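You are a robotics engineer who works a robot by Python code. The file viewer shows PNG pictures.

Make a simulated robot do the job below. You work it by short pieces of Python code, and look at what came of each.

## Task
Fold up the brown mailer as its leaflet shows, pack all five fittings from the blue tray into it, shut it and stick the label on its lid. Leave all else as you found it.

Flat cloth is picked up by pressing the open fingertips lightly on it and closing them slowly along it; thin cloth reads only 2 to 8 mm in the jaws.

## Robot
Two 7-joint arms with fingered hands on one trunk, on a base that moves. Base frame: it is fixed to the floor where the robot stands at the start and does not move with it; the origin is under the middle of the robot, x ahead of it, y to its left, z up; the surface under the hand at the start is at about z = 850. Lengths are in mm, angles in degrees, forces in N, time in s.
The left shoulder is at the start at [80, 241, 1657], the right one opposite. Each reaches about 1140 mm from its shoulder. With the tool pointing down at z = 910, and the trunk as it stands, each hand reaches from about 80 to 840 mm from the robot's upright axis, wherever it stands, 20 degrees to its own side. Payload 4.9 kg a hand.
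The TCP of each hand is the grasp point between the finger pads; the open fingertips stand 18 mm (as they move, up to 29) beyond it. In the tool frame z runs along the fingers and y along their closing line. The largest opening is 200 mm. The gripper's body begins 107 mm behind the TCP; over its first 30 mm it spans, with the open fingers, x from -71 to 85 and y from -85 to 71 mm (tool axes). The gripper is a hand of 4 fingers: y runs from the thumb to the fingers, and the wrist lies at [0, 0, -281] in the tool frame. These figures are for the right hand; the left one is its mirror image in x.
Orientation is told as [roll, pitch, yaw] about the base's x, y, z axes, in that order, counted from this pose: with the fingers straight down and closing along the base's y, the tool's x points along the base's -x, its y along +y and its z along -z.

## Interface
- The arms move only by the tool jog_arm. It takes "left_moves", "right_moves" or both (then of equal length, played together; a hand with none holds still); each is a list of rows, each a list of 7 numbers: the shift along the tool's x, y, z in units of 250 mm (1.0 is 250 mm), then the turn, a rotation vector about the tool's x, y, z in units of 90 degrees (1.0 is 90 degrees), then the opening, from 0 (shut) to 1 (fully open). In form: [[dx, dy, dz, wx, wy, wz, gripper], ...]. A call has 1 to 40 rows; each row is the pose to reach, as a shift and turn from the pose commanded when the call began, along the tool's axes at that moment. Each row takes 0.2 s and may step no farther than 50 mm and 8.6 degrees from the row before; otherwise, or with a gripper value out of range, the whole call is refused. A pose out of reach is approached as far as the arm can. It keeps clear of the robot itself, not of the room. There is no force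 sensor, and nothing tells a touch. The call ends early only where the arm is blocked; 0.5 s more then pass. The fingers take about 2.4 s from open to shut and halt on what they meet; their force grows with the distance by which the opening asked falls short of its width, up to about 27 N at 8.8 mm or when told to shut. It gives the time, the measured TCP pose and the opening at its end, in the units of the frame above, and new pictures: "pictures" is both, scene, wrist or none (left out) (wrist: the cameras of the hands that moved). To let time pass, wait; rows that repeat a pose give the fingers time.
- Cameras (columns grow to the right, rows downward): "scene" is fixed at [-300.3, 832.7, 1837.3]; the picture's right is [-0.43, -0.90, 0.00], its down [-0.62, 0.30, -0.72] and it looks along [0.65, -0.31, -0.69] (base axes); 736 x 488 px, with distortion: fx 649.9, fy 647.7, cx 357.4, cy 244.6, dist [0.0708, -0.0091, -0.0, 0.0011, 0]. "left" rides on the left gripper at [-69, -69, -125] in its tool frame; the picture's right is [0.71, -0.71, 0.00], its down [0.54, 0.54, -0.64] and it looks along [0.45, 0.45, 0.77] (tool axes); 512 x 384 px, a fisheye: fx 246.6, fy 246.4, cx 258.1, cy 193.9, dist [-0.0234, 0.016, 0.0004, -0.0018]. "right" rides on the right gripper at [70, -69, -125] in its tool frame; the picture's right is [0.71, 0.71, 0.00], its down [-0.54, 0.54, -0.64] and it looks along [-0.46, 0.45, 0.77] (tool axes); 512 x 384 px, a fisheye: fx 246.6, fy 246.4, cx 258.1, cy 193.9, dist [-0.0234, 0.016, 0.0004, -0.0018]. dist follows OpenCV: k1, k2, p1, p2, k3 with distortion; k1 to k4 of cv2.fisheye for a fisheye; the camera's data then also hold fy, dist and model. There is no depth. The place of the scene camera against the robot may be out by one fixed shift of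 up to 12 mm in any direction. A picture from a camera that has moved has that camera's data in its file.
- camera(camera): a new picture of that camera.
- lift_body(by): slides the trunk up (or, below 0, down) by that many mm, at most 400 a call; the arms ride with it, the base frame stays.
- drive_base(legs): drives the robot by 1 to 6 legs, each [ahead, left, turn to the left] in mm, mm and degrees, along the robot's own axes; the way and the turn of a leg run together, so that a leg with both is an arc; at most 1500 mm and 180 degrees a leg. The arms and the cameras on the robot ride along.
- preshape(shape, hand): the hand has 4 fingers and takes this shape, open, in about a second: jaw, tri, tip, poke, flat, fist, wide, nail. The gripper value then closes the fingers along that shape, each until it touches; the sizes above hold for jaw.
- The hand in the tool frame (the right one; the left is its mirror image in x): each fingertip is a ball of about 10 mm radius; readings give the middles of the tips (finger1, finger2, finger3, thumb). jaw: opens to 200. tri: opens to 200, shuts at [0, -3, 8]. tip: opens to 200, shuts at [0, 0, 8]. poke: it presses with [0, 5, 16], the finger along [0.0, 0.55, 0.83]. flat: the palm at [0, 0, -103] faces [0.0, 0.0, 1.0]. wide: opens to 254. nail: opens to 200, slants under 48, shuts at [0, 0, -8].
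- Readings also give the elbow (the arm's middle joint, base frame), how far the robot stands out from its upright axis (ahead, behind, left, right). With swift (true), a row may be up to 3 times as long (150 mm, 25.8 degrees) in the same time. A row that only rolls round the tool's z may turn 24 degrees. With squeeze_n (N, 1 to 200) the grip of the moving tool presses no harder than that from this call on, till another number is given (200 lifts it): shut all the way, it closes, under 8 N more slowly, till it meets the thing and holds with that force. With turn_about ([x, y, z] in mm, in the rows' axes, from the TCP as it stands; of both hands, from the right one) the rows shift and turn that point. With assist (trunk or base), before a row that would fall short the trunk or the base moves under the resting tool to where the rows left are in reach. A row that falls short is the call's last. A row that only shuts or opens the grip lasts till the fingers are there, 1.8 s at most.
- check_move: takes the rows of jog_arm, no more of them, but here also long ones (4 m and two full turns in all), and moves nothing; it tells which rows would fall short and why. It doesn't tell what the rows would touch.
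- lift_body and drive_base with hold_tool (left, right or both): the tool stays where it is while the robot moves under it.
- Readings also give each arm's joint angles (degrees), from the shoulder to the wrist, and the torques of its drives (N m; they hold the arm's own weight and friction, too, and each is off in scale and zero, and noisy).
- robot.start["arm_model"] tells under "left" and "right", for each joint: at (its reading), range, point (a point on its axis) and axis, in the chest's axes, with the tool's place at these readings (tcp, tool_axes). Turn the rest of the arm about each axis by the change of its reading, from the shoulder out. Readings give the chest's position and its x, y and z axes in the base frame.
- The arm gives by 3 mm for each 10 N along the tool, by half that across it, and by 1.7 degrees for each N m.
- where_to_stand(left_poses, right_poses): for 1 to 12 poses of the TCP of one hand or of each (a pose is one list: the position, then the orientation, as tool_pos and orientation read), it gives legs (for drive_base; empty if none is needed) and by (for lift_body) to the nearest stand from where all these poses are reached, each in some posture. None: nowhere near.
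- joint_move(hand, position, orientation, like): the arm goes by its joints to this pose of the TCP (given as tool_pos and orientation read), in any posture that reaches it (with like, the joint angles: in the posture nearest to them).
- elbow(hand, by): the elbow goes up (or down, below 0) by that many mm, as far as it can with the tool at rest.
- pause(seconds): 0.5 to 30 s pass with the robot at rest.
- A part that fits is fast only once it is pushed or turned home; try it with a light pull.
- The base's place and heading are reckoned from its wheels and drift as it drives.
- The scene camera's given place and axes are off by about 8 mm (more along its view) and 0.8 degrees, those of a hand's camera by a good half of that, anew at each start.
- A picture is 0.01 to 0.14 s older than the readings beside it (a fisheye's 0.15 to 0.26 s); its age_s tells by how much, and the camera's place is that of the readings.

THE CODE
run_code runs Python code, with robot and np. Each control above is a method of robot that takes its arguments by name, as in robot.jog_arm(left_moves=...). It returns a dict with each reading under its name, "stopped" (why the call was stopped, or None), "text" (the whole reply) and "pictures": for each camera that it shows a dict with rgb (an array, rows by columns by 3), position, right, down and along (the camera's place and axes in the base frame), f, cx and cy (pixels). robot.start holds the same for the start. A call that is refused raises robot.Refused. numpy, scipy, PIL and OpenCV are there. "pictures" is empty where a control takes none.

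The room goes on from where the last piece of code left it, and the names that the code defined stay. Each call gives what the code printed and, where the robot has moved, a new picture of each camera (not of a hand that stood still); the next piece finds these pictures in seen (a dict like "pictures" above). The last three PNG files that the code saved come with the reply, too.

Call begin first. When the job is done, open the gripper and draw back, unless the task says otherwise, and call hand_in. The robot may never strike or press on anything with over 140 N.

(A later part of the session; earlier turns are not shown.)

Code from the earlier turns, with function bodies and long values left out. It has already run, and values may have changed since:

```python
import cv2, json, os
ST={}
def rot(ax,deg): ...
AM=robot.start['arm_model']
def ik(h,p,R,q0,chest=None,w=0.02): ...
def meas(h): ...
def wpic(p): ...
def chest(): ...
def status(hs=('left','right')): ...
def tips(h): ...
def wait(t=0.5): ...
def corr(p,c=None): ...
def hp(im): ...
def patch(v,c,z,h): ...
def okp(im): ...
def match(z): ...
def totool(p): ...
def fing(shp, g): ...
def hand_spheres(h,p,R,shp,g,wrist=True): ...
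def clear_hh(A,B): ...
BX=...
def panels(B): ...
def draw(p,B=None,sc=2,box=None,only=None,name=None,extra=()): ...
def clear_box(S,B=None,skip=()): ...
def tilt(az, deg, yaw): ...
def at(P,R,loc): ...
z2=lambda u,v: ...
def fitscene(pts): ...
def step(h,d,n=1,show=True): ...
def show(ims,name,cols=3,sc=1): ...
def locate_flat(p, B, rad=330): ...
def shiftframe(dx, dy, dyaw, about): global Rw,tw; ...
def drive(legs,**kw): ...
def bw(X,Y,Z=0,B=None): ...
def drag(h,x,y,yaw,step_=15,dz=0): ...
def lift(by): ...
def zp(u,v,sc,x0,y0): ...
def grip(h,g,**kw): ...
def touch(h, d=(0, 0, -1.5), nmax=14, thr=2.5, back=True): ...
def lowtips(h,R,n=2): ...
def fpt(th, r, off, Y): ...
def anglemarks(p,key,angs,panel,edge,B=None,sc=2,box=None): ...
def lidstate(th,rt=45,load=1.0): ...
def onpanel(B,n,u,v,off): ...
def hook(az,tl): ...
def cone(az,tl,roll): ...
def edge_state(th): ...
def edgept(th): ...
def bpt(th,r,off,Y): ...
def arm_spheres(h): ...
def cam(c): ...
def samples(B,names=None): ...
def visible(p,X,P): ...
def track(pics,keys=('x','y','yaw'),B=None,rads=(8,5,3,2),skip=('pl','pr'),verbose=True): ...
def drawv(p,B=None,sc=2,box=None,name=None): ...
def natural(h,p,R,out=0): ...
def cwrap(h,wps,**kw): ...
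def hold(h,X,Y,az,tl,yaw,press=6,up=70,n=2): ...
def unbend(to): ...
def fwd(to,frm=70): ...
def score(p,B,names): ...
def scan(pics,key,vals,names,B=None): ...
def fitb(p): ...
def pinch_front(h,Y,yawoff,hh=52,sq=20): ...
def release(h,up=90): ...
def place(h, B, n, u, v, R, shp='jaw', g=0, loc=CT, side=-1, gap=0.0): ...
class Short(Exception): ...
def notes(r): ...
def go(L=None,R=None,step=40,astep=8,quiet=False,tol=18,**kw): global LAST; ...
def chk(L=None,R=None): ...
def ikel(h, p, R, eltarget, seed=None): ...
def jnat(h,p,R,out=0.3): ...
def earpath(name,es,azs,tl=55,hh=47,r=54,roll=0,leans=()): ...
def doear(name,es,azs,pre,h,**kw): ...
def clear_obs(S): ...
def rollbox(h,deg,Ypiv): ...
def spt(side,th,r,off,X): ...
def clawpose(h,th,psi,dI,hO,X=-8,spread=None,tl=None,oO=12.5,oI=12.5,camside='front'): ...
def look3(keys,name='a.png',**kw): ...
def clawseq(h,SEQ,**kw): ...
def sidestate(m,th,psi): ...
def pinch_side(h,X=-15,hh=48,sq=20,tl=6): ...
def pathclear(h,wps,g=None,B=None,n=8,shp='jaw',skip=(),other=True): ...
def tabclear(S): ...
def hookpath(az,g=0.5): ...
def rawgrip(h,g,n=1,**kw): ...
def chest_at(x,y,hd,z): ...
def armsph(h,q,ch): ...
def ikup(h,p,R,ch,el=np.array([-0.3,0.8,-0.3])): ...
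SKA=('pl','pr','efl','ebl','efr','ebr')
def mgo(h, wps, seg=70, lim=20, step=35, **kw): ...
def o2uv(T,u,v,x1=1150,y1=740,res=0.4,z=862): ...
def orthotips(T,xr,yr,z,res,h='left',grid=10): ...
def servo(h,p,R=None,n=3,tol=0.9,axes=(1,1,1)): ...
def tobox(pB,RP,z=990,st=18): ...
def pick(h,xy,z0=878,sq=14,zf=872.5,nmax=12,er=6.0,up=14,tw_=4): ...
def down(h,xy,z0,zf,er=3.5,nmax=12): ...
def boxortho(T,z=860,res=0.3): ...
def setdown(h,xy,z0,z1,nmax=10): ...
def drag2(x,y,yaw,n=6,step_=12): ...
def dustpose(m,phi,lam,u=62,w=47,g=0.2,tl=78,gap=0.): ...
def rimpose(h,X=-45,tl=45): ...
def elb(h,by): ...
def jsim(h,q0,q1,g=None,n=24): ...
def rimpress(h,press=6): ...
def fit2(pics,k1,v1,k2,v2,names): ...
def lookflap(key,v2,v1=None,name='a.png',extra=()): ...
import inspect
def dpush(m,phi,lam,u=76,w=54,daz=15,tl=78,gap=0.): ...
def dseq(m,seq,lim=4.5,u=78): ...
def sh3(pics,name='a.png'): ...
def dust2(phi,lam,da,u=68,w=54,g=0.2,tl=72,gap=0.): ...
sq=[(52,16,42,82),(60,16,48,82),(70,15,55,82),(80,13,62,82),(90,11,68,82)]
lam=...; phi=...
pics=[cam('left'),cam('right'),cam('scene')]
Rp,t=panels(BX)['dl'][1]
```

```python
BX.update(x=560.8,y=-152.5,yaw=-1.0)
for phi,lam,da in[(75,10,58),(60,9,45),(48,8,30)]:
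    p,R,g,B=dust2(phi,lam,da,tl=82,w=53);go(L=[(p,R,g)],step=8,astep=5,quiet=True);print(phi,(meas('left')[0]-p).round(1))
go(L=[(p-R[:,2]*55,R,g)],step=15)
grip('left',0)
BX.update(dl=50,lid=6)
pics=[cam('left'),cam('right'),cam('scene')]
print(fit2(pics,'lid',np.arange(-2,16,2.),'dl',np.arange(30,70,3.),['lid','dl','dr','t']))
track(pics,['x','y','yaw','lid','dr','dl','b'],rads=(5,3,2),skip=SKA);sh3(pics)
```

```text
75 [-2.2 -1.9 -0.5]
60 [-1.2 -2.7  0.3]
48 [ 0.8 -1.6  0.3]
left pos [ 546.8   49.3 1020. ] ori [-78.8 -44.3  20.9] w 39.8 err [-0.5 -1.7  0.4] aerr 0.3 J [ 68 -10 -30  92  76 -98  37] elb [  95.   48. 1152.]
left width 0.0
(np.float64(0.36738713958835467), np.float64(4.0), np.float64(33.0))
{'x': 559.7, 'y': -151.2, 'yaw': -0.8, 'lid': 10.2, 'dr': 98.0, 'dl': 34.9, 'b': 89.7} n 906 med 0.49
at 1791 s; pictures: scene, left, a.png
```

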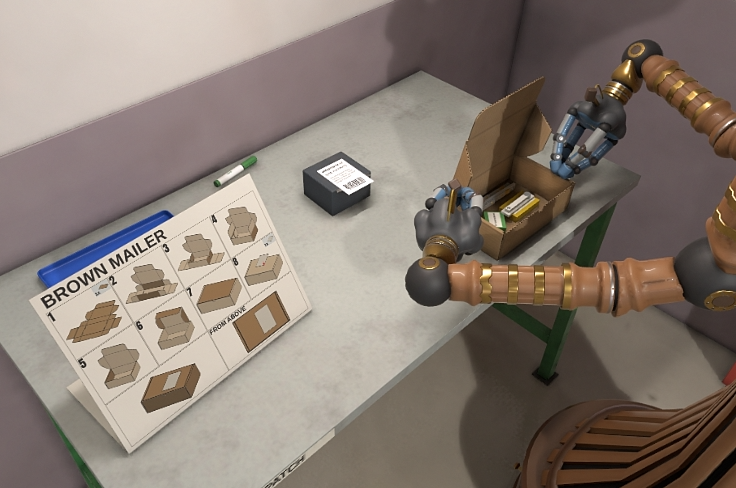

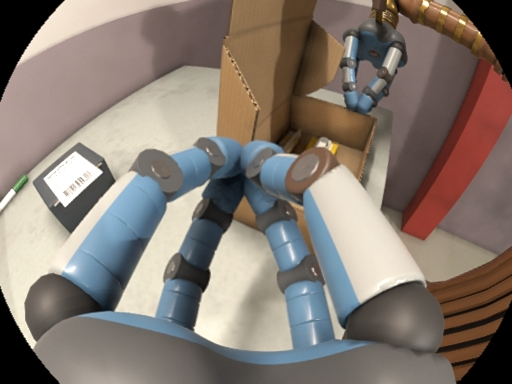

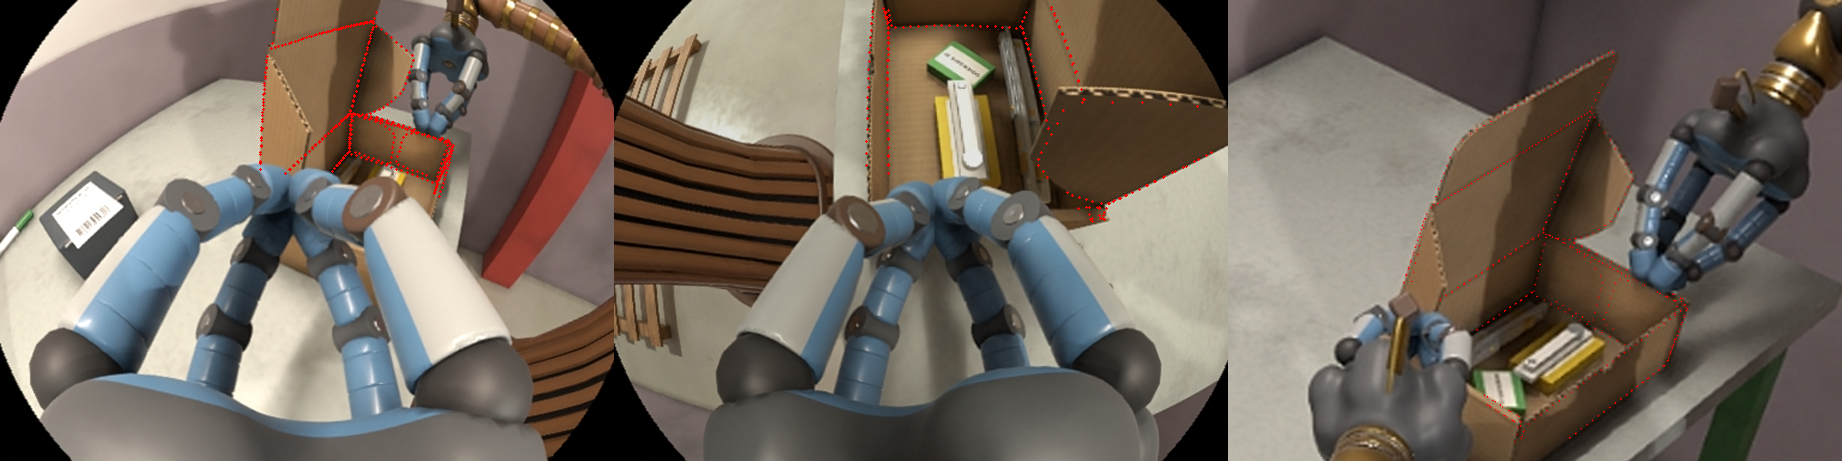

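```python
BX.update(x=560.3,y=-151.8,yaw=-0.9,b=91.5,lid=8.4)
p,R,g,B=dpush('l',35,8.4,u=78,w=51,daz=15,gap=12)
wps=[(np.array([590,62,1015.]),tilt(90+BX['yaw'],78,-45+BX['yaw']),0),(np.array([p[0]+6,55,p[2]]),R,0),(p,R,0)]
pathclear('left',wps);chk(L=wps)
mgo('left',wps,seg=60,lim=12,step=20)
dseq('l',[(35,9,51,15),(45,13,51,15),(55,15,51,15),(65,15,50,10)])
pics=[cam('left'),cam('right'),cam('scene')]
track(pics,['x','y','yaw','lid','dr','dl'],rads=(5,3,2),skip=SKA);sh3(pics)
Rp,t=panels(BX)['dl'][1];print(((tips('left')-t)@Rp).round())
```

```text
[ 590.   62. 1015.] {'dl': 17.9} other 299 zmin 964 obs 101
[ 631.   55. 1008.] {'dl': 18.8} other 314 zmin 961 obs 16
[ 625.   31. 1008.] {'dl': 10.9} other 293 zmin 961 obs 19
every row is in reach
left pos [ 629.9   54.6 1007.1] ori [-73.6 -43.8 -27.6] w 0.0 err [-0.6 -0.4 -0.4] aerr 0.3 J [  35   37  -44   36   96 -108   16] elb [ 346.  240. 1261.]
Traceback (most recent call last):
  File "code219", line 5, in <module>
    mgo('left',wps,seg=60,lim=12,step=20)
    ~~~^^^^^^^^^^^^^^^^^^^^^^^^^^^^^^^^^^
  File "code128", line 12, in mgo
    if c<lim or cb<10: status([h]);raise Short('clearance %s %s'%(c,cb))
                                   ^^^^^^^^^^^^^^^^^^^^^^^^^^^^^^^^^^^^^
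Short: clearance 9 99
at 1794 s; pictures: scene, left
```

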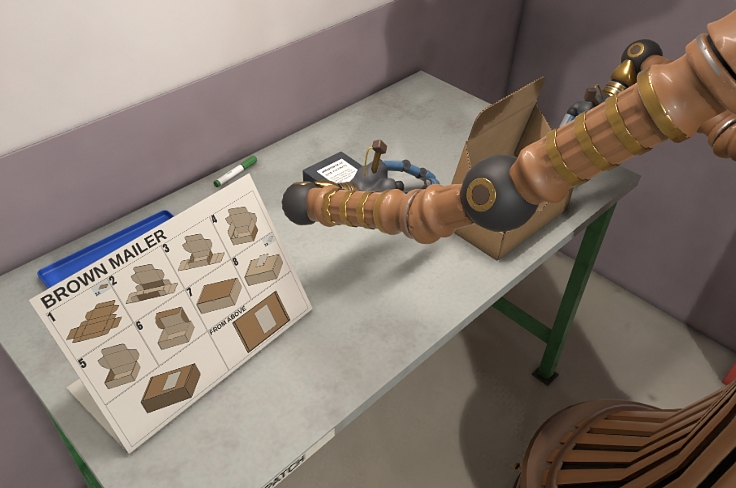

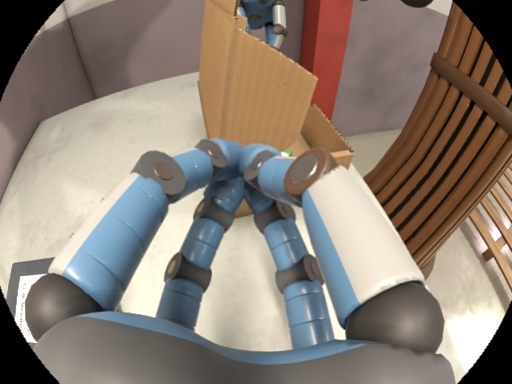

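```python
go(L=[(p,R,0)],step=12)
dseq('l',[(35,9,51,15),(45,13,51,15),(55,15,51,15),(65,15,50,10)])
pics=[cam('left'),cam('right'),cam('scene')]
track(pics,['x','y','yaw','lid','dr','dl'],rads=(5,3,2),skip=SKA);sh3(pics)
Rp,t=panels(BX)['dl'][1];print(((tips('left')-t)@Rp).round())
```

```text
left pos [ 624.2   30.8 1008.4] ori [-73.4 -43.7 -27.8] w 0.0 err [-0.3 -0.4  0.9] aerr 0.3 J [  36   34  -44   42   95 -106   20] elb [ 330.  232. 1246.]
35 [ 0.  -2.6 -1.1]
45 [ 0.2 -2.3  1.2]
55 [ 0.  -3.1  2.5]
65 [ 0.2 -2.3  0.8]
{'x': 560.5, 'y': -153.6, 'yaw': 0.0, 'lid': 13.9, 'dr': 101.1, 'dl': 62.9} n 497 med 0.53
[[ 82.  40. -12.]
 [ 70.  47. -12.]
 [ 72.  57. -10.]
 [ 84.  53. -10.]]
at 1799 s; pictures: scene, left, a.png
```

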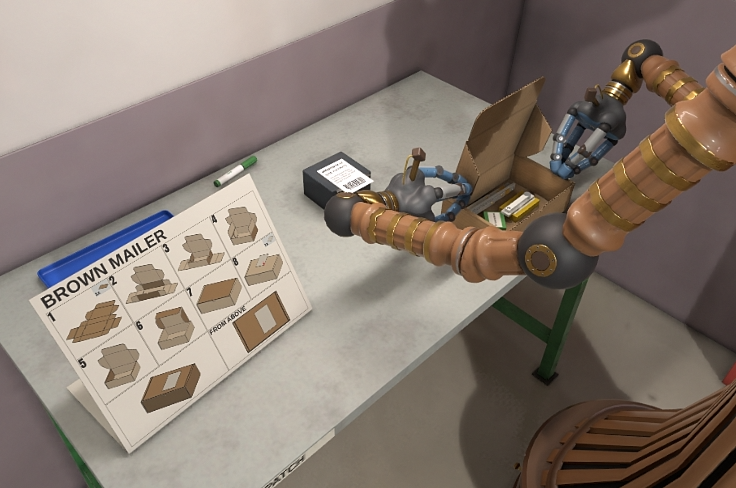

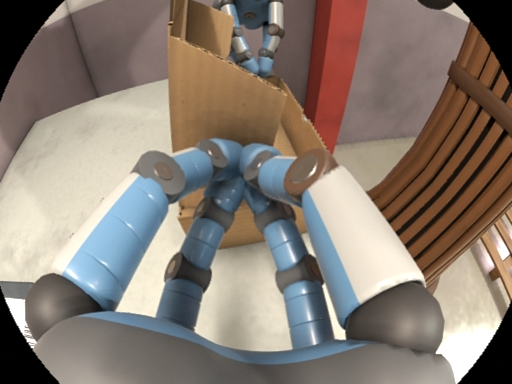

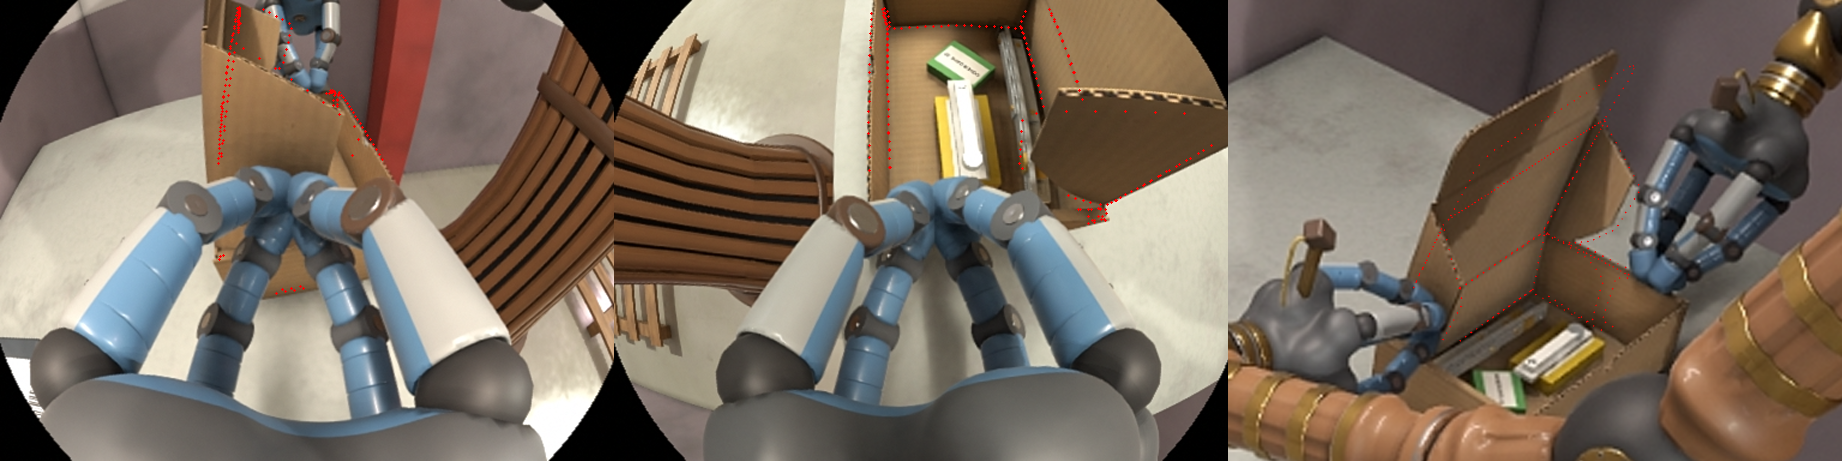

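```python
BX.update(x=560.3,y=-151.8,yaw=-0.9,b=91.5,lid=8.4,dr=98)
print(fit2(pics,'lid',np.arange(4,14,1.),'dl',np.arange(50,100,2.),['lid','dl','dr','t']))
track(pics,['x','y','yaw','lid','dr','dl'],rads=(4,3,2),skip=SKA);sh3(pics)
Rp,t=panels(BX)['dl'][1];print(((tips('left')-t)@Rp).round())
```

```text
(np.float64(0.4033484472633525), np.float64(9.0), np.float64(74.0))
{'x': 560.3, 'y': -152.2, 'yaw': -0.8, 'lid': 8.5, 'dr': 101.7, 'dl': 73.3} n 614 med 0.48
[[ 79.  46. -16.]
 [ 67.  51. -17.]
 [ 68.  62. -16.]
 [ 80.  60. -15.]]
at 1799 s; pictures: a.png
```

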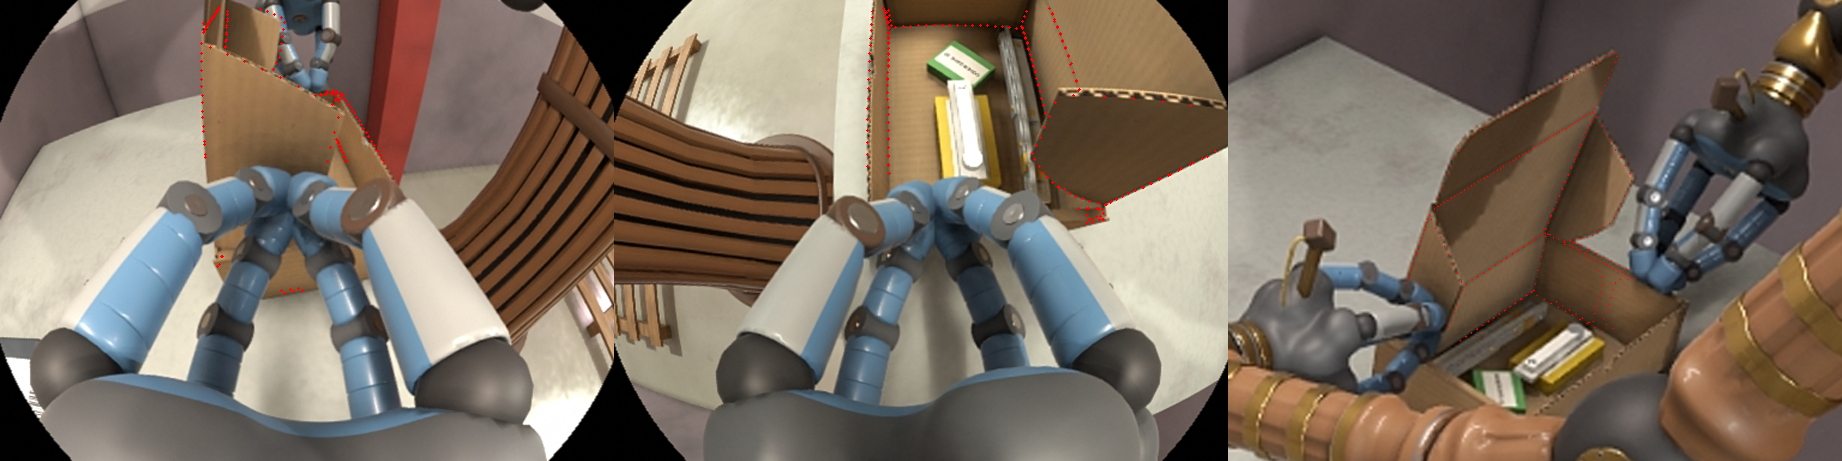

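```python
BX.update(x=560.3,y=-152.2,yaw=-0.8,dr=99)
dseq('l',[(80,9,49,5),(95,9,48,0),(105,8.5,48,-5),(120,7.5,48,-14),(130,6,48,-22),(137,5,48,-28)])
pics=[cam('left'),cam('right'),cam('scene')]
print(fit2(pics,'lid',np.arange(-4,12,1.),'dl',np.arange(115,150,2.),['lid','dl','dr','t']))
track(pics,['x','y','yaw','lid','dr','dl'],rads=(4,3,2),skip=SKA);sh3(pics,'b.png')
wait(0.6)
dseq('l',[(120,6,48,-16),(100,6,48,-5),(80,6,48,0)])
step('left',[0,25,0],1)
pics=[cam('left'),cam('right'),cam('scene')]
print(fit2(pics,'lid',np.arange(-4,12,1.),'dl',np.arange(66,112,2.),['lid','dl','dr','t']))
track(pics,['x','y','yaw','lid','dr','dl'],rads=(4,3,2),skip=SKA);sh3(pics)
```

```text
80 [-0.1 -1.5  1.7]
95 [-0.5 -0.1  0.8]
105 [-0.7 -0.6  1.1]
120 [-0.4 -1.9 -0.6]
130 [-0.8  0.6  0.4]
137 [-1.4 -2.   0.4]
(np.float64(0.3633366236041642), np.float64(-1.0), np.float64(129.0))
{'x': 560.7, 'y': -152.2, 'yaw': -0.6, 'lid': 0.3, 'dr': 102.0, 'dl': 137.1} n 705 med 0.49
120 [-0.9 -1.1  1.8]
100 [-0.8 -2.2  1.2]
80 [-0.8 -1.5  2.9]
[ 586.7   20.5 1003.3] err [-0.4 -2.9  1.2] a 0.4 tipz [1009.6  996.7  995.4 1008.3] tq [-1.8 13.4  3.4 16.7  2.6 -0.4  0.2]
(np.float64(0.342830090683743), np.float64(3.0), np.float64(86.0))
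{'x': 559.7, 'y': -149.9, 'yaw': -1.1, 'lid': 2.0, 'dr': 102.0, 'dl': 88.8} n 743 med 0.48
at 1809 s; pictures: scene, left, b.png, a.png
```

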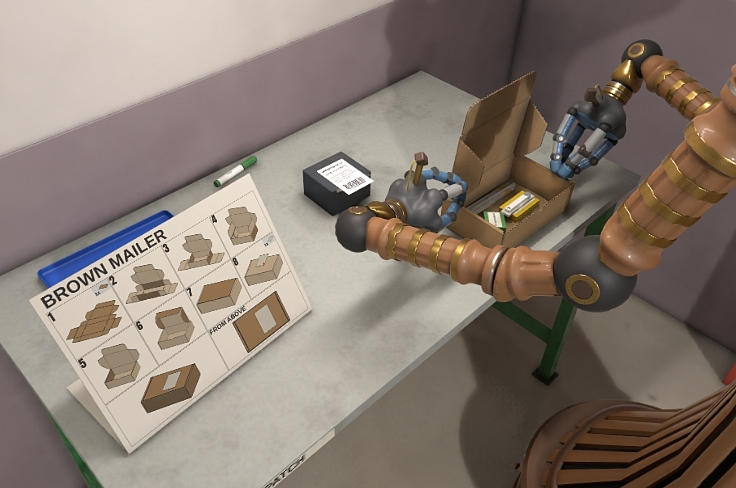

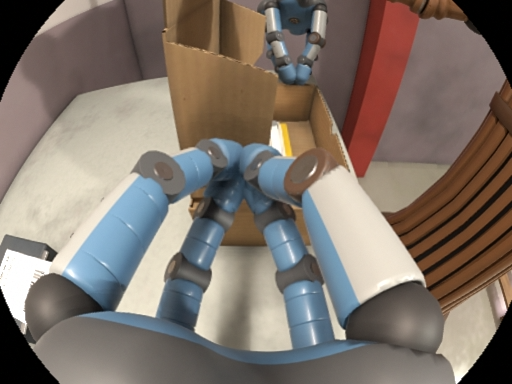

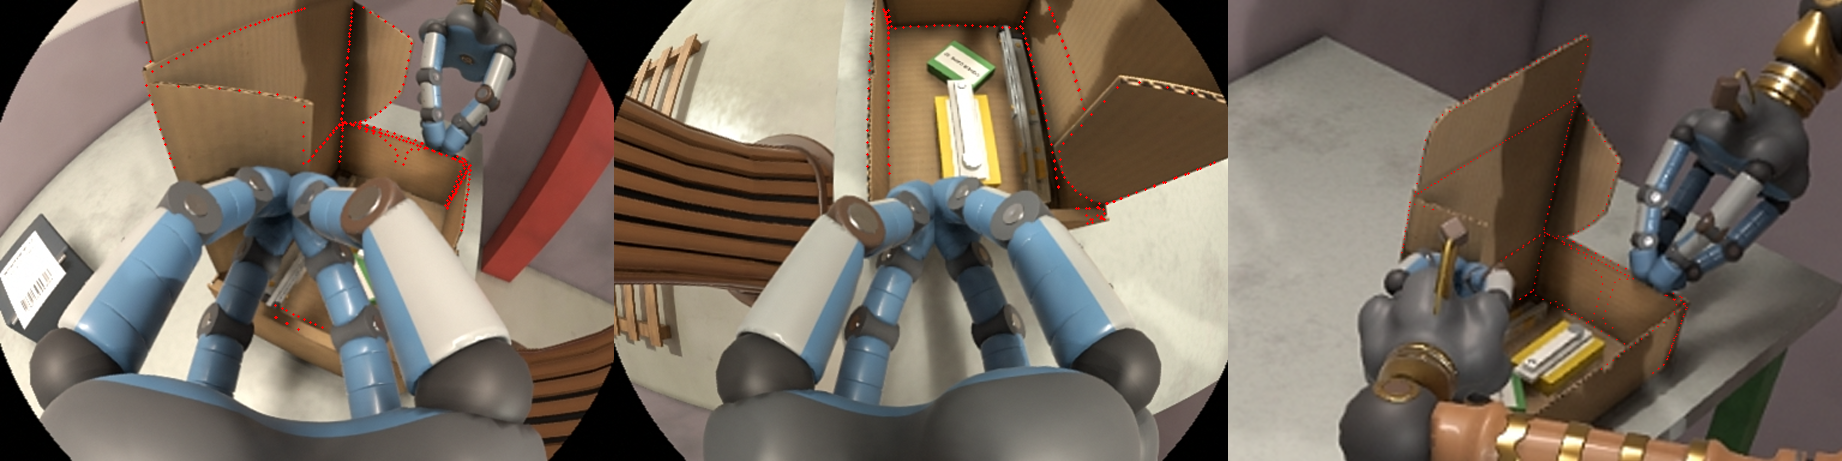

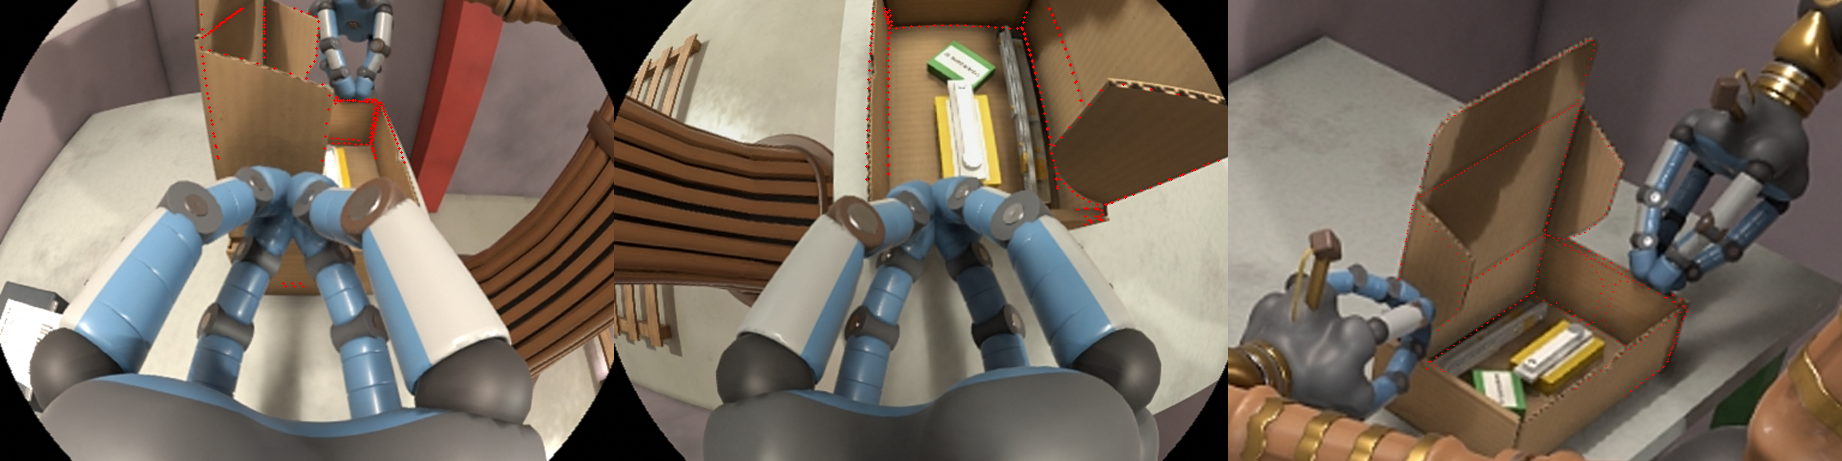

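```python
BX.update(x=560.3,y=-152.0,yaw=-0.8,dr=100)
print(dpush('l',137,5,u=78,w=48,daz=-28)[0].round(1),dpush('l',143,0,u=78,w=48,daz=-33)[0].round(1),dpush('l',140,0,u=78,w=48,daz=-31)[0].round(1))
dseq('l',[(85,2,48,0),(105,2,48,-5),(120,1.5,48,-14),(132,1,48,-24),(141,0,48,-32)])
pics=[cam('left'),cam('right'),cam('scene')]
print(fit2(pics,'lid',np.arange(-8,6,1.),'dl',np.arange(121,156,2.),['lid','dl','dr','t']))
wait(0.6)
dseq('l',[(120,1,48,-16),(100,1,48,-5),(84,1,48,0)])
step('left',[0,25,0],1)
pics=[cam('left'),cam('right'),cam('scene')]
print(fit2(pics,'lid',np.arange(-6,8,1.),'dl',np.arange(76,116,2.),['lid','dl','dr','t']))
track(pics,['x','y','yaw','lid','dr','dl'],rads=(4,3,2),skip=SKA);sh3(pics)
```

```text
[ 584.7  -51.6 1004.4] [ 593.6  -56.7 1008.8] [ 592.5  -54.4 1008.7]
85 [ 0.3 -2.2  2.2]
105 [ 1.4 -0.8  1.8]
120 [-1.4 -2.2  1.3]
132 [-0.9 -0.6  0.3]
141 [-0.1 -1.4 -0.2]
(np.float64(0.3327388796443646), np.float64(-3.0), np.float64(149.0))
120 [ 1.1 -1.5 -0.4]
100 [-1.6 -0.1  0.6]
84 [ 2.  -0.8 -0.9]
[ 591.8   17.  1007.7] err [ 1.  -1.6 -0.4] a 0.4 tipz [1012.4  999.5  998.2 1011.1] tq [-1.6 14.6  4.4 15.9  2.6 -0.3  0.2]
(np.float64(0.35731116960824777), np.float64(-2.0), np.float64(106.0))
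{'x': 559.7, 'y': -151.5, 'yaw': -0.9, 'lid': -2.4, 'dr': 102.1, 'dl': 103.6} n 736 med 0.5
at 1819 s; pictures: scene, left, a.png
```

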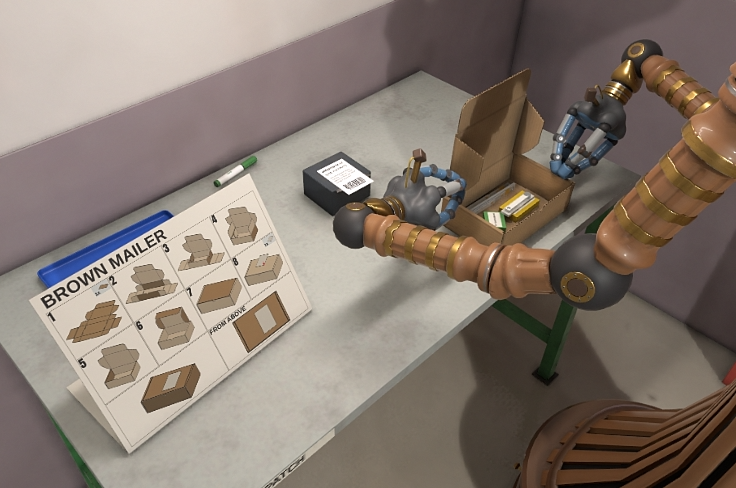

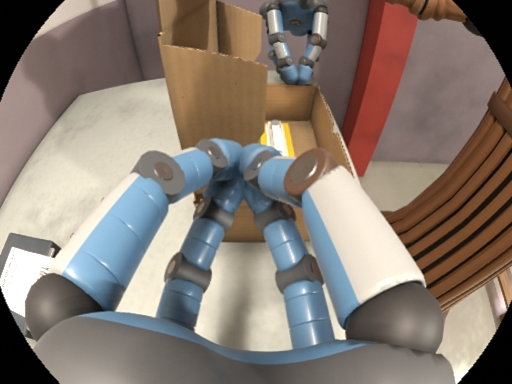

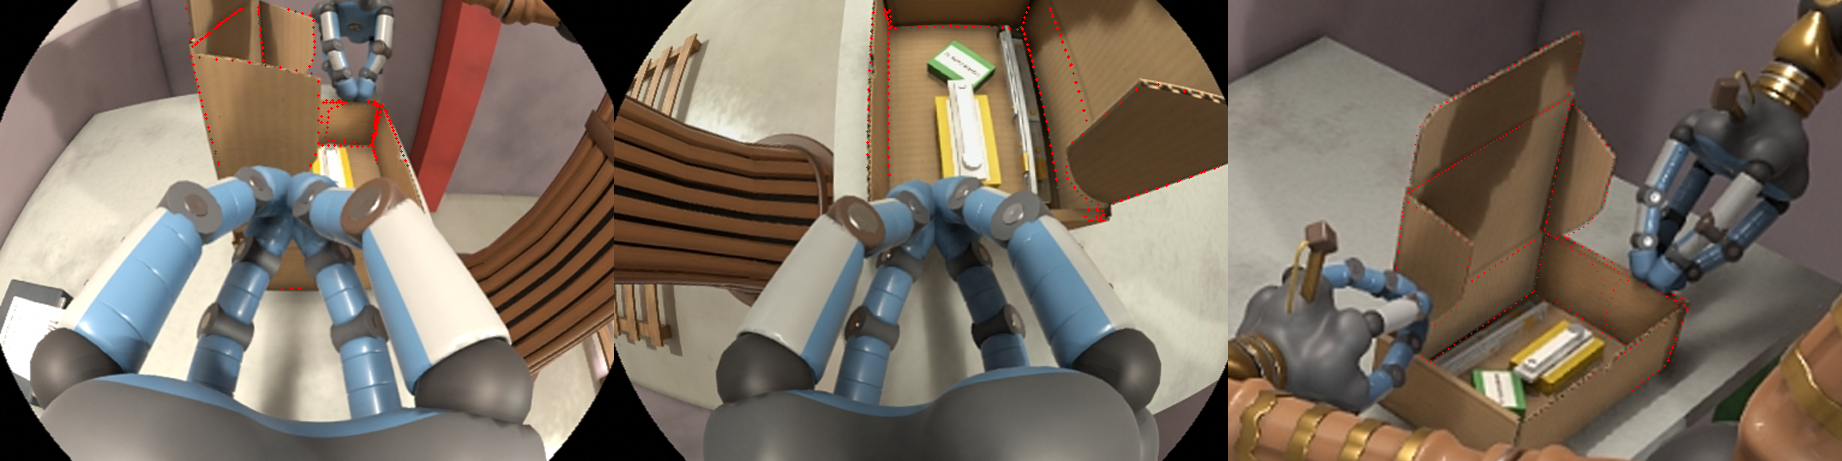

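```python
BX.update(x=560.0,y=-151.7,yaw=-0.85,dr=101,dl=103)
print(fing('jaw',0.4),fing('jaw',0.5))
from scipy.optimize import brentq,fsolve
def segd(S,B,n,L):
    Rp,t=panels(B)[n][1];q=(S[:,:3]-t)@Rp
    du=q[:,0]-np.clip(q[:,0],0,L);dn=q[:,2]-np.clip(q[:,2],-2.5,0)
    c=np.hypot(du,dn)-S[:,3];i=np.argmin(c);return c[i],q[i],np.array([du[i],dn[i]])/max(1e-6,np.hypot(du[i],dn[i]))
def tclaw(t,lam,d,g=0.42,Y=10,gi=0.,go_=0.,h='left'):
    B=dict(BX,lid=lam,t=t);r=10+100*g;s=r*np.sqrt(2);oo=12.5+go_
    for it in range(12):
        O=onpanel(B,'t',d,Y,-oo);Rl,tl_=panels(B)['lid'][1];q=(O-tl_)@Rl
        dn=q[2]-(10.5+gi);I=onpanel(B,'lid',q[0]-np.sqrt(s*s-dn*dn),Y,10.5+gi)
        v=rot([0,0,1],-BX['yaw'])@(O-I);tl=90+np.degrees(np.arctan2(-v[0],v[2]))
        R=tilt(180+BX['yaw'],tl,(45 if h=='left' else 135)+BX['yaw']);p=at((O+I)/2,R,[0,0,8])
        S=hand_spheres(h,p,R,'jaw',g);F=S[:76].reshape(4,19,4);up=np.argsort(-((F[:,-1,:3]-p)@(O-I)))[:2]
        U=F[up].reshape(-1,4);c,qq,nn=segd(U,B,'t',75)
        if abs(c-go_)<0.1: break
        oo+=(go_-c)/max(0.4,abs(nn[1]))
    return p,R,g,B,dict(tl=round(tl),oo=round(oo,1),uI=round(float((I-tl_)@Rl[:,0])),n=nn.round(2).tolist(),cl=clear_box(S,B),hh=round(clear_hh(S,arm_spheres('right'))))
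for t,lam,d in[(2,-3,56),(15,-8,56),(30,-15,56),(45,-23,56),(60,-30,56),(75,-36,56),(90,-40,56),(105,-42,56)]:
    r=tclaw(t,lam,d);print(t,lam,r[0].round(),r[4])
```

```text
[array([[ 81.4, -49.6],
       [ 64.6, -16.2],
       [ 50. ,   8. ]]), array([[ 81.4, -49.6],
       [ 64.6, -16.2],
       [ 50. ,   8. ]]), array([[ 81.4, -49.6],
       [ 64.6, -16.2],
       [ 50. ,   8. ]]), array([[ 81.4, -49.6],
       [ 64.6, -16.2],
       [ 50. ,   8. ]])] [array([[ 87., -52.],
       [ 73., -17.],
       [ 60.,   8.]]), array([[ 87., -52.],
       [ 73., -17.],
       [ 60.,   8.]]), array([[ 87., -52.],
       [ 73., -17.],
       [ 60.,   8.]]), array([[ 87., -52.],
       [ 73., -17.],
       [ 60.,   8.]])]
2 -3 [ 646. -143. 1117.] {'tl': 57, 'oo': np.float64(30.0), 'uI': 151, 'n': [0.64, -0.77], 'cl': {'t': -0.1, 'lid': 0.5}, 'hh': 85}
15 -8 [ 655. -143. 1116.] {'tl': 64, 'oo': np.float64(29.5), 'uI': 149, 'n': [0.65, -0.76], 'cl': {'t': 0.1, 'lid': 0.5}, 'hh': 80}
30 -15 [ 668. -143. 1112.] {'tl': 71, 'oo': np.float64(28.5), 'uI': 147, 'n': [0.69, -0.72], 'cl': {'t': -0.1, 'lid': 0.5, 'dl': 22.6}, 'hh': 74}
45 -23 [ 683. -144. 1105.] {'tl': 76, 'oo': np.float64(27.4), 'uI': 143, 'n': [0.72, -0.69], 'cl': {'t': 0.1, 'lid': 0.5, 'dl': 22.4}, 'hh': 73}
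60 -30 [ 693. -144. 1094.] {'tl': 82, 'oo': np.float64(25.3), 'uI': 138, 'n': [0.78, -0.62], 'cl': {'t': 0.1, 'lid': 0.5, 'dl': 23.4}, 'hh': 75}
75 -36 [ 699. -144. 1081.] {'tl': 86, 'oo': np.float64(22.7), 'uI': 130, 'n': [0.47, -0.88], 'cl': {'t': 0.1, 'lid': 0.5}, 'hh': 80}
90 -40 [ 697. -144. 1066.] {'tl': 90, 'oo': np.float64(18.9), 'uI': 118, 'n': [0.0, -1.0], 'cl': {'t': 0.0, 'lid': 0.5}, 'hh': 76}
105 -42 [ 689. -144. 1050.] {'tl': 90, 'oo': np.float64(14.3), 'uI': 100, 'n': [0.07, -1.0], 'cl': {'t': -0.0, 'lid': 0.5}, 'hh': 68}
at 1819 s; pictures: none, as the robot has not moved
```

```python
G=0.46
TS=[(2,-2.4,62),(15,-8,61),(30,-15,60),(45,-23,59),(60,-30,58),(75,-36,57),(90,-41,57),(100,-43,57),(110,-44,57)]
PS=[tclaw(t,lam,d,g=G,Y=5) for t,lam,d in TS]
for a,r in zip(TS,PS): print(a,r[0].round(),r[4])
r0=tclaw(2,-2.4,64,g=G,Y=5,gi=5,go_=5);print(r0[0].round(),r0[4])
y=BX['yaw']
wps=[(np.array([550,30,1060.]),tilt(110+y,70,-25+y),0.2),(np.array([520,-50,1130.]),tilt(150+y,60,15+y),G),(r0[0]+[-90,0,45],r0[1],G),(r0[0]+[0,0,42],r0[1],G),(r0[0],r0[1],G)]
pathclear('left',wps);chk(L=wps+[r[:3] for r in PS])
```

```text
(2, -2.4, 62) [ 643. -148. 1119.] {'tl': 61, 'oo': np.float64(25.5), 'uI': 150, 'n': [0.9, -0.44], 'cl': {'lid': 0.5, 't': 1.5}, 'hh': 79}
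(15, -8, 61) [ 653. -148. 1117.] {'tl': 68, 'oo': np.float64(27.5), 'uI': 147, 'n': [0.62, -0.79], 'cl': {'t': 0.1, 'lid': 0.5}, 'hh': 71}
(30, -15, 60) [ 666. -148. 1112.] {'tl': 74, 'oo': np.float64(27.0), 'uI': 143, 'n': [0.59, -0.81], 'cl': {'t': 0.0, 'lid': 0.5}, 'hh': 67}
(45, -23, 59) [ 681. -148. 1104.] {'tl': 78, 'oo': np.float64(26.0), 'uI': 139, 'n': [0.56, -0.83], 'cl': {'t': 0.0, 'lid': 0.5}, 'hh': 67}
(60, -30, 58) [ 691. -149. 1092.] {'tl': 82, 'oo': np.float64(24.5), 'uI': 133, 'n': [0.56, -0.83], 'cl': {'t': 0.0, 'lid': 0.5}, 'hh': 69}
(75, -36, 57) [ 696. -149. 1078.] {'tl': 85, 'oo': np.float64(21.9), 'uI': 124, 'n': [0.58, -0.82], 'cl': {'t': 0.1, 'lid': 0.5}, 'hh': 74}
(90, -41, 57) [ 697. -149. 1063.] {'tl': 86, 'oo': np.float64(18.5), 'uI': 111, 'n': [0.11, -0.99], 'cl': {'t': 0.1, 'lid': 0.5}, 'hh': 72}
(100, -43, 57) [ 692. -149. 1052.] {'tl': 86, 'oo': np.float64(15.5), 'uI': 100, 'n': [0.16, -0.99], 'cl': {'t': -0.0, 'lid': 0.5}, 'hh': 68}
(110, -44, 57) [ 686. -149. 1041.] {'tl': 84, 'oo': np.float64(13.0), 'uI': 86, 'n': [0.0, -1.0], 'cl': {'t': -0.0, 'lid': 0.5}, 'hh': 65}
[ 641. -148. 1123.] {'tl': 57, 'oo': np.float64(29.2), 'uI': 155, 'n': [0.68, -0.73], 'cl': {'t': 5.1, 'lid': 5.5}, 'hh': 76}
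[ 550.   30. 1060.] {} other 271 zmin 970 obs 130
[ 520.  -50. 1130.] {} other 178 zmin 1026 obs 246
[ 551. -148. 1168.] {} other 73 zmin 1086 obs 315
[ 641. -148. 1165.] {'t': 4.8} other 66 zmin 1117 obs 295
[ 641. -148. 1123.] {'t': 4.9, 'lid': 5.5} other 76 zmin 1075 obs 269
left hand would fall short: row 8, 9, 10, 11, 12, 13, 14 (row 8: the arm would meet the robot's body; short by 7.0 mm and 3.0 degrees; another posture of the arm reaches the last pose; with assist the robot looks for a place from which the rows are in reach)
at 1819 s; pictures: scene
```

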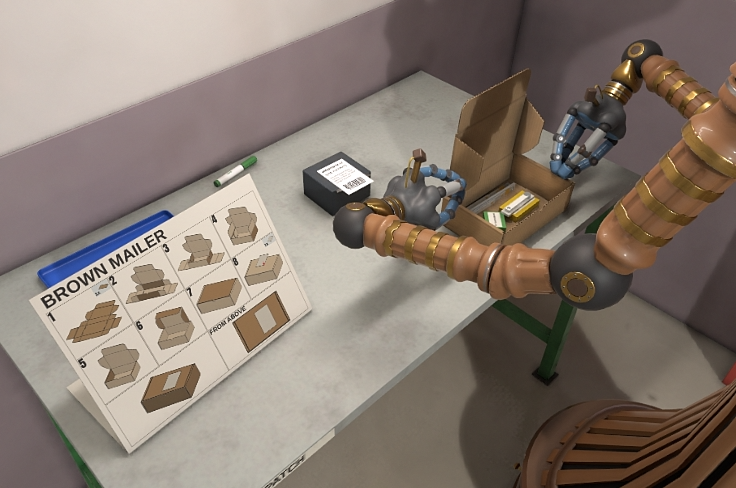

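```python
mgo('left',wps[:3],seg=70,lim=15,step=30)
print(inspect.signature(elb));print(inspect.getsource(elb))
pics=[cam('left'),cam('right'),cam('scene')]
track(pics,['x','y','yaw','lid','dr','dl','t'],rads=(4,3,2),skip=SKA);sh3(pics)
```

```text
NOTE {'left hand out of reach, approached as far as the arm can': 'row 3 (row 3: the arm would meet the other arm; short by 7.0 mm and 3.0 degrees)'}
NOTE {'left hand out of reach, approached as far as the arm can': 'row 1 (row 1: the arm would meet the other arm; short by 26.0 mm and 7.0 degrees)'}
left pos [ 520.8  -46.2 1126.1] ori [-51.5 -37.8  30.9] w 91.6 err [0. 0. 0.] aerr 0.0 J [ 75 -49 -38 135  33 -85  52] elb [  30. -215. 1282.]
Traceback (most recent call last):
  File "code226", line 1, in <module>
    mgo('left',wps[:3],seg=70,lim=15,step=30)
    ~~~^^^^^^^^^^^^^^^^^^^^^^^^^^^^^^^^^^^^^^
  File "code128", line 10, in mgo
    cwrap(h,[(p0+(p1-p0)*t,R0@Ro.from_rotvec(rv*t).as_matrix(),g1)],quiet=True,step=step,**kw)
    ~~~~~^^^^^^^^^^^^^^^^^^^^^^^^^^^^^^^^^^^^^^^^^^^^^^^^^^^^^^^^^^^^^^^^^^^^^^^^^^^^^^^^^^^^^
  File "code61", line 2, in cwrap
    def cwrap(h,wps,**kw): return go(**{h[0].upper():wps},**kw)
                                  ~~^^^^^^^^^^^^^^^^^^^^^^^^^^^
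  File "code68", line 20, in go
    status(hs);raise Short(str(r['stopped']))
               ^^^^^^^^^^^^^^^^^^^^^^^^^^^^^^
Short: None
at 1824 s; pictures: scene, left
```

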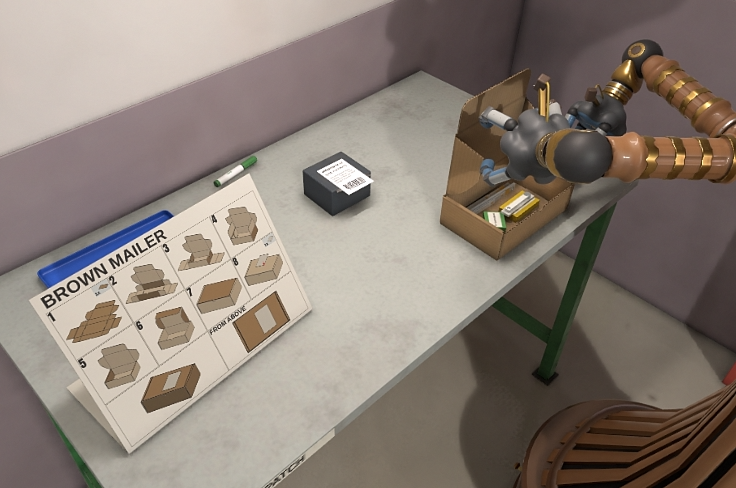

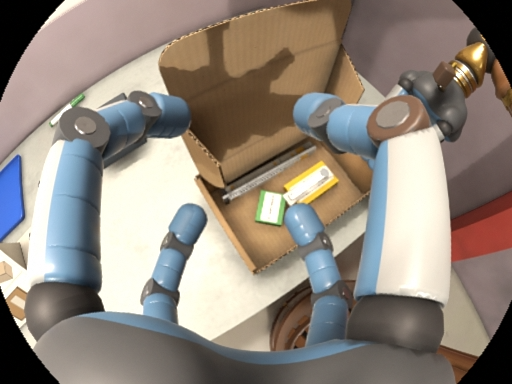

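```python
y=BX['yaw']
mgo('left',[(np.array([550,30,1090.]),tilt(110+y,60,-25+y),G),(np.array([560,60,1090.]),tilt(90+y,55,-45+y),G)],seg=70,lim=15,step=30)
step('right',[0,0,20],1);step('right',[-10,-25,50],1)
print(LAST['text'][:1500])
```

```text
left pos [ 561.6   59.6 1090.1] ori [-45.6 -35.7 -30.4] w 91.6 err [ 1.6 -0.4  0.1] aerr 0.4 J [  69   13  -56  100   70 -109   52] elb [ 164.  205. 1168.]
min clearance 211
[ 514.5 -280.3  966.4] err [-0.1  0.6 -2.1] a 0.3 tipz [962.8 954.1 953.4 962.9] tq [-1.1  1.4 -4.4  8.2  1.1 -0.2  0.1]
[ 504.5 -305.3 1016.4] err [ 0.1  0.8 -1.1] a 0.3 tipz [1013.8 1005.1 1004.4 1013.9] tq [-1.   2.7 -5.3  7.9  1.1 -0.   0.2]
clock: 1831.2
left_tool_pos: [520.8, 232.5, 1090.1]
left_orientation: [-45.6, -35.7, -12.0]
left_gripper_width: 91.6
left_shape: jaw
left_fingertips: [[-55.0, -0.1, 8.8], [0.5, 55.8, 8.9], [55.9, -0.1, 8.3], [-0.6, -55.3, 7.5]]
left_joint angles: [69.5, 13.3, -55.6, 99.8, 69.8, -109.4, 52.5]
left_joint torques: [-1.17, 11.53, 3.75, 15.64, 2.24, 0.25, 0.23]
left_elbow: [100.6, 238.9, 1170.0]
right_tool_pos: [581.1, -130.6, 1015.3]
right_orientation: [-35.5, 29.8, -129.6]
right_gripper_width: 0.3
right_shape: jaw
right_fingertips: [[10.2, -0.3, 9.5], [0.9, 8.4, 9.1], [-8.6, 1.6, 8.3], [-0.4, -10.0, 8.9]]
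right_joint angles: [81.0, -8.9, -57.9, 109.1, 38.9, -115.6, 39.8]
right_joint torques: [-0.96, 2.66, -5.27, 7.87, 1.11, -0.02, 0.2]
right_elbow: [223.0, -281.0, 1154.7]
right joints allow a turn about the tool's z of: [130.0, -210.0]
trunk travel left (down, up): [-617.0, 223.0]
robot x, y, heading: [64.6, -138.6, 18.7]
stands out: [633.0, 300.0, 496.0, 425.0]
chest position: [65.3, -133.5, 1599.0]
chest axes: [[0.948, 0.3183, -0.0028], [-0.3183, 0.948, -0.0006], [0.0024, 0.0014, 1.0]]
at 1831 s; pictures: scene, right, left
```

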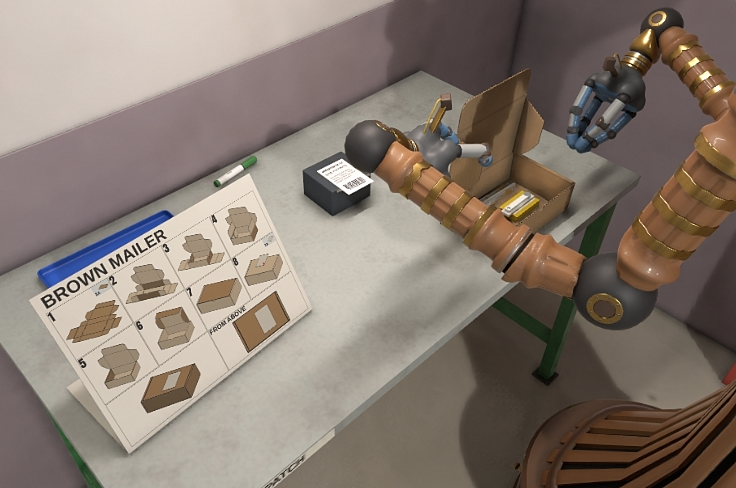

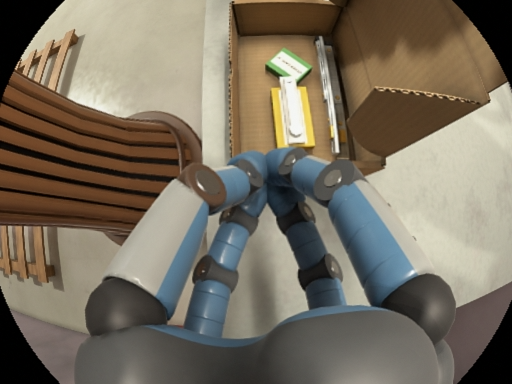

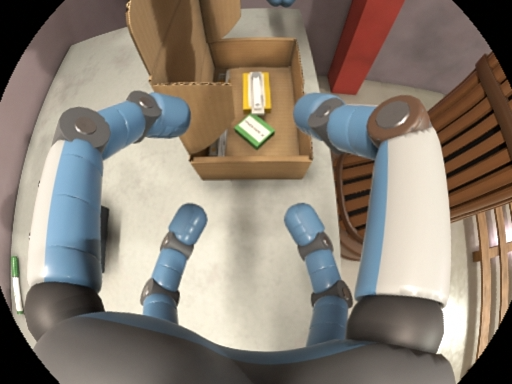

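```python
print(AM['left']['range'])
def Jn(h): return np.array(ST[h+'_joint angles'],float)
def elbpos(h,q): return armsph(h,q,chest())
for db in[(-120,-130,0),(-170,-130,0),(-220,-150,0),(-170,-200,0),(-170,-130,-100),(-170,-130,100)]:
    d=np.array(db,float);q=np.array([40,10,-10,90,0,-30,0.]);print(db)
    for r in (r0,PS[4],PS[-1]):
        q,e=ik('left',r[0]-d,r[1],q);print('  L',q.round(),e)
    p,R=rimpose('right');print('  R',ik('right',p-d,R,Jn('right')))
```

```text
[[-107.0, 107.0], [-66.0, 124.0], [-147.0, 147.0], [2.0, 147.0], [-164.0, 164.0], [-115.0, 115.0], [-172.0, 172.0]]
(-120, -130, 0)
  L [ 13.   2. -28. 111. -13. -58. 151.] 0.0
  L [ 84. -11. -87.  92. -21. -10. 145.] 0.0
  L [ 86. -13. -85.  83. -22.   2. 144.] 0.0
  R (array([ 38.8,  17.3, -56.3,  82.1,  57.7, -79. ,  59.1]), np.float64(0.0))
(-170, -130, 0)
  L [  2.   8. -17. 104. -12. -57. 151.] 0.0
  L [-46.   8.  38.  85. -40. -12. 170.] 0.1
  L [-67.  15.  70.  76. -40.   4. 160.] 0.0
  R (array([ 29.7,  24.2, -50.7,  72.6,  62.2, -75.8,  57.6]), np.float64(0.0))
(-220, -150, 0)
  L [ -4.  14.  -7.  96.  -9. -54. 147.] 0.0
  L [-21.  13.  15.  77. -38. -10. 170.] 0.0
  L [-43.  18.  48.  67. -35.   5. 156.] 0.0
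  R (array([ 19.7,  31.3, -45.4,  60.7,  66.2, -71.9,  55.3]), np.float64(0.0))
(-170, -200, 0)
  L [ 10.   7. -16. 105.  -4. -56. 142.] 0.0
  L [  3.   6.  -9.  87. -24. -11. 160.] 0.0
  L [-38.   7.  39.  77. -19.   1. 150.] 0.1
  R (array([ 21.9,  25.6, -50.5,  70.7,  62. , -70.5,  62.4]), np.float64(0.0))
(-170, -130, -100)
  L [105. -47. -90. 112. -16. -57.  97.] 4.7
  L [104. -25. -97.  98.  10. -22. 100.] 0.0
  L [103. -19. -99.  91.  14. -12. 102.] 0.0
  R (array([ 32.1,  25.3, -50.5,  85.7,  61.4, -84.3,  68.1]), np.float64(0.0))
(-170, -130, 100)
  L [  4.   6. -18.  92. -15. -44. 155.] 0.0
  L [-55.  15.  57.  67.  -4.   6. 127.] 0.1
  L [-45.  17.  50.  53. -10.  19. 131.] 0.0
  R (array([ 21.6,  26.4, -47. ,  53.1,  67.7, -66. ,  44.5]), np.float64(0.0))
at 1831 s; pictures: none, as the robot has not moved
```

```python
drive([[-190,0,0],[0,-130,0]])
status()
pics=[cam('left'),cam('right'),cam('scene')]
Bs=dict(BX);Bw=dict(BX)
track([pics[2]],['x','y','yaw'],B=Bs,rads=(4,3,2),skip=SKA)
track(pics[:2],['x','y','yaw'],B=Bw,rads=(10,7,5,3,2),skip=SKA)
show([drawv(pics[0],B=Bw,sc=1.2),drawv(pics[1],B=Bw,sc=1.2),cv2.resize(drawv(pics[2],B=Bs,sc=4,box=(380,55,640,250)),(614,461))],'a.png',3)
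```

```text
None
base [-173. -278.    0.] 0.8
left pos [ 374.1  -70.1 1090.4] ori [-45.4 -35.3 -30.3] w 91.6 err [0. 0. 0.] aerr 0.0 J [  69   13  -56  100   70 -110   53] elb [ -22.   70. 1169.]
right pos [ 320.3 -433.8 1015.1] ori [ -35.4   29.9 -147.6] w 0.3 err [0. 0. 0.] aerr 0.0 J [  81   -9  -58  109   39 -116   40] elb [ -70. -464. 1154.]
{'x': 560.6, 'y': -151.0, 'yaw': -1.7} n 334 med 0.52
{'x': 560.4, 'y': -149.7, 'yaw': -0.9} n 400 med 0.48
at 1835 s; pictures: scene, right, left, a.png
```

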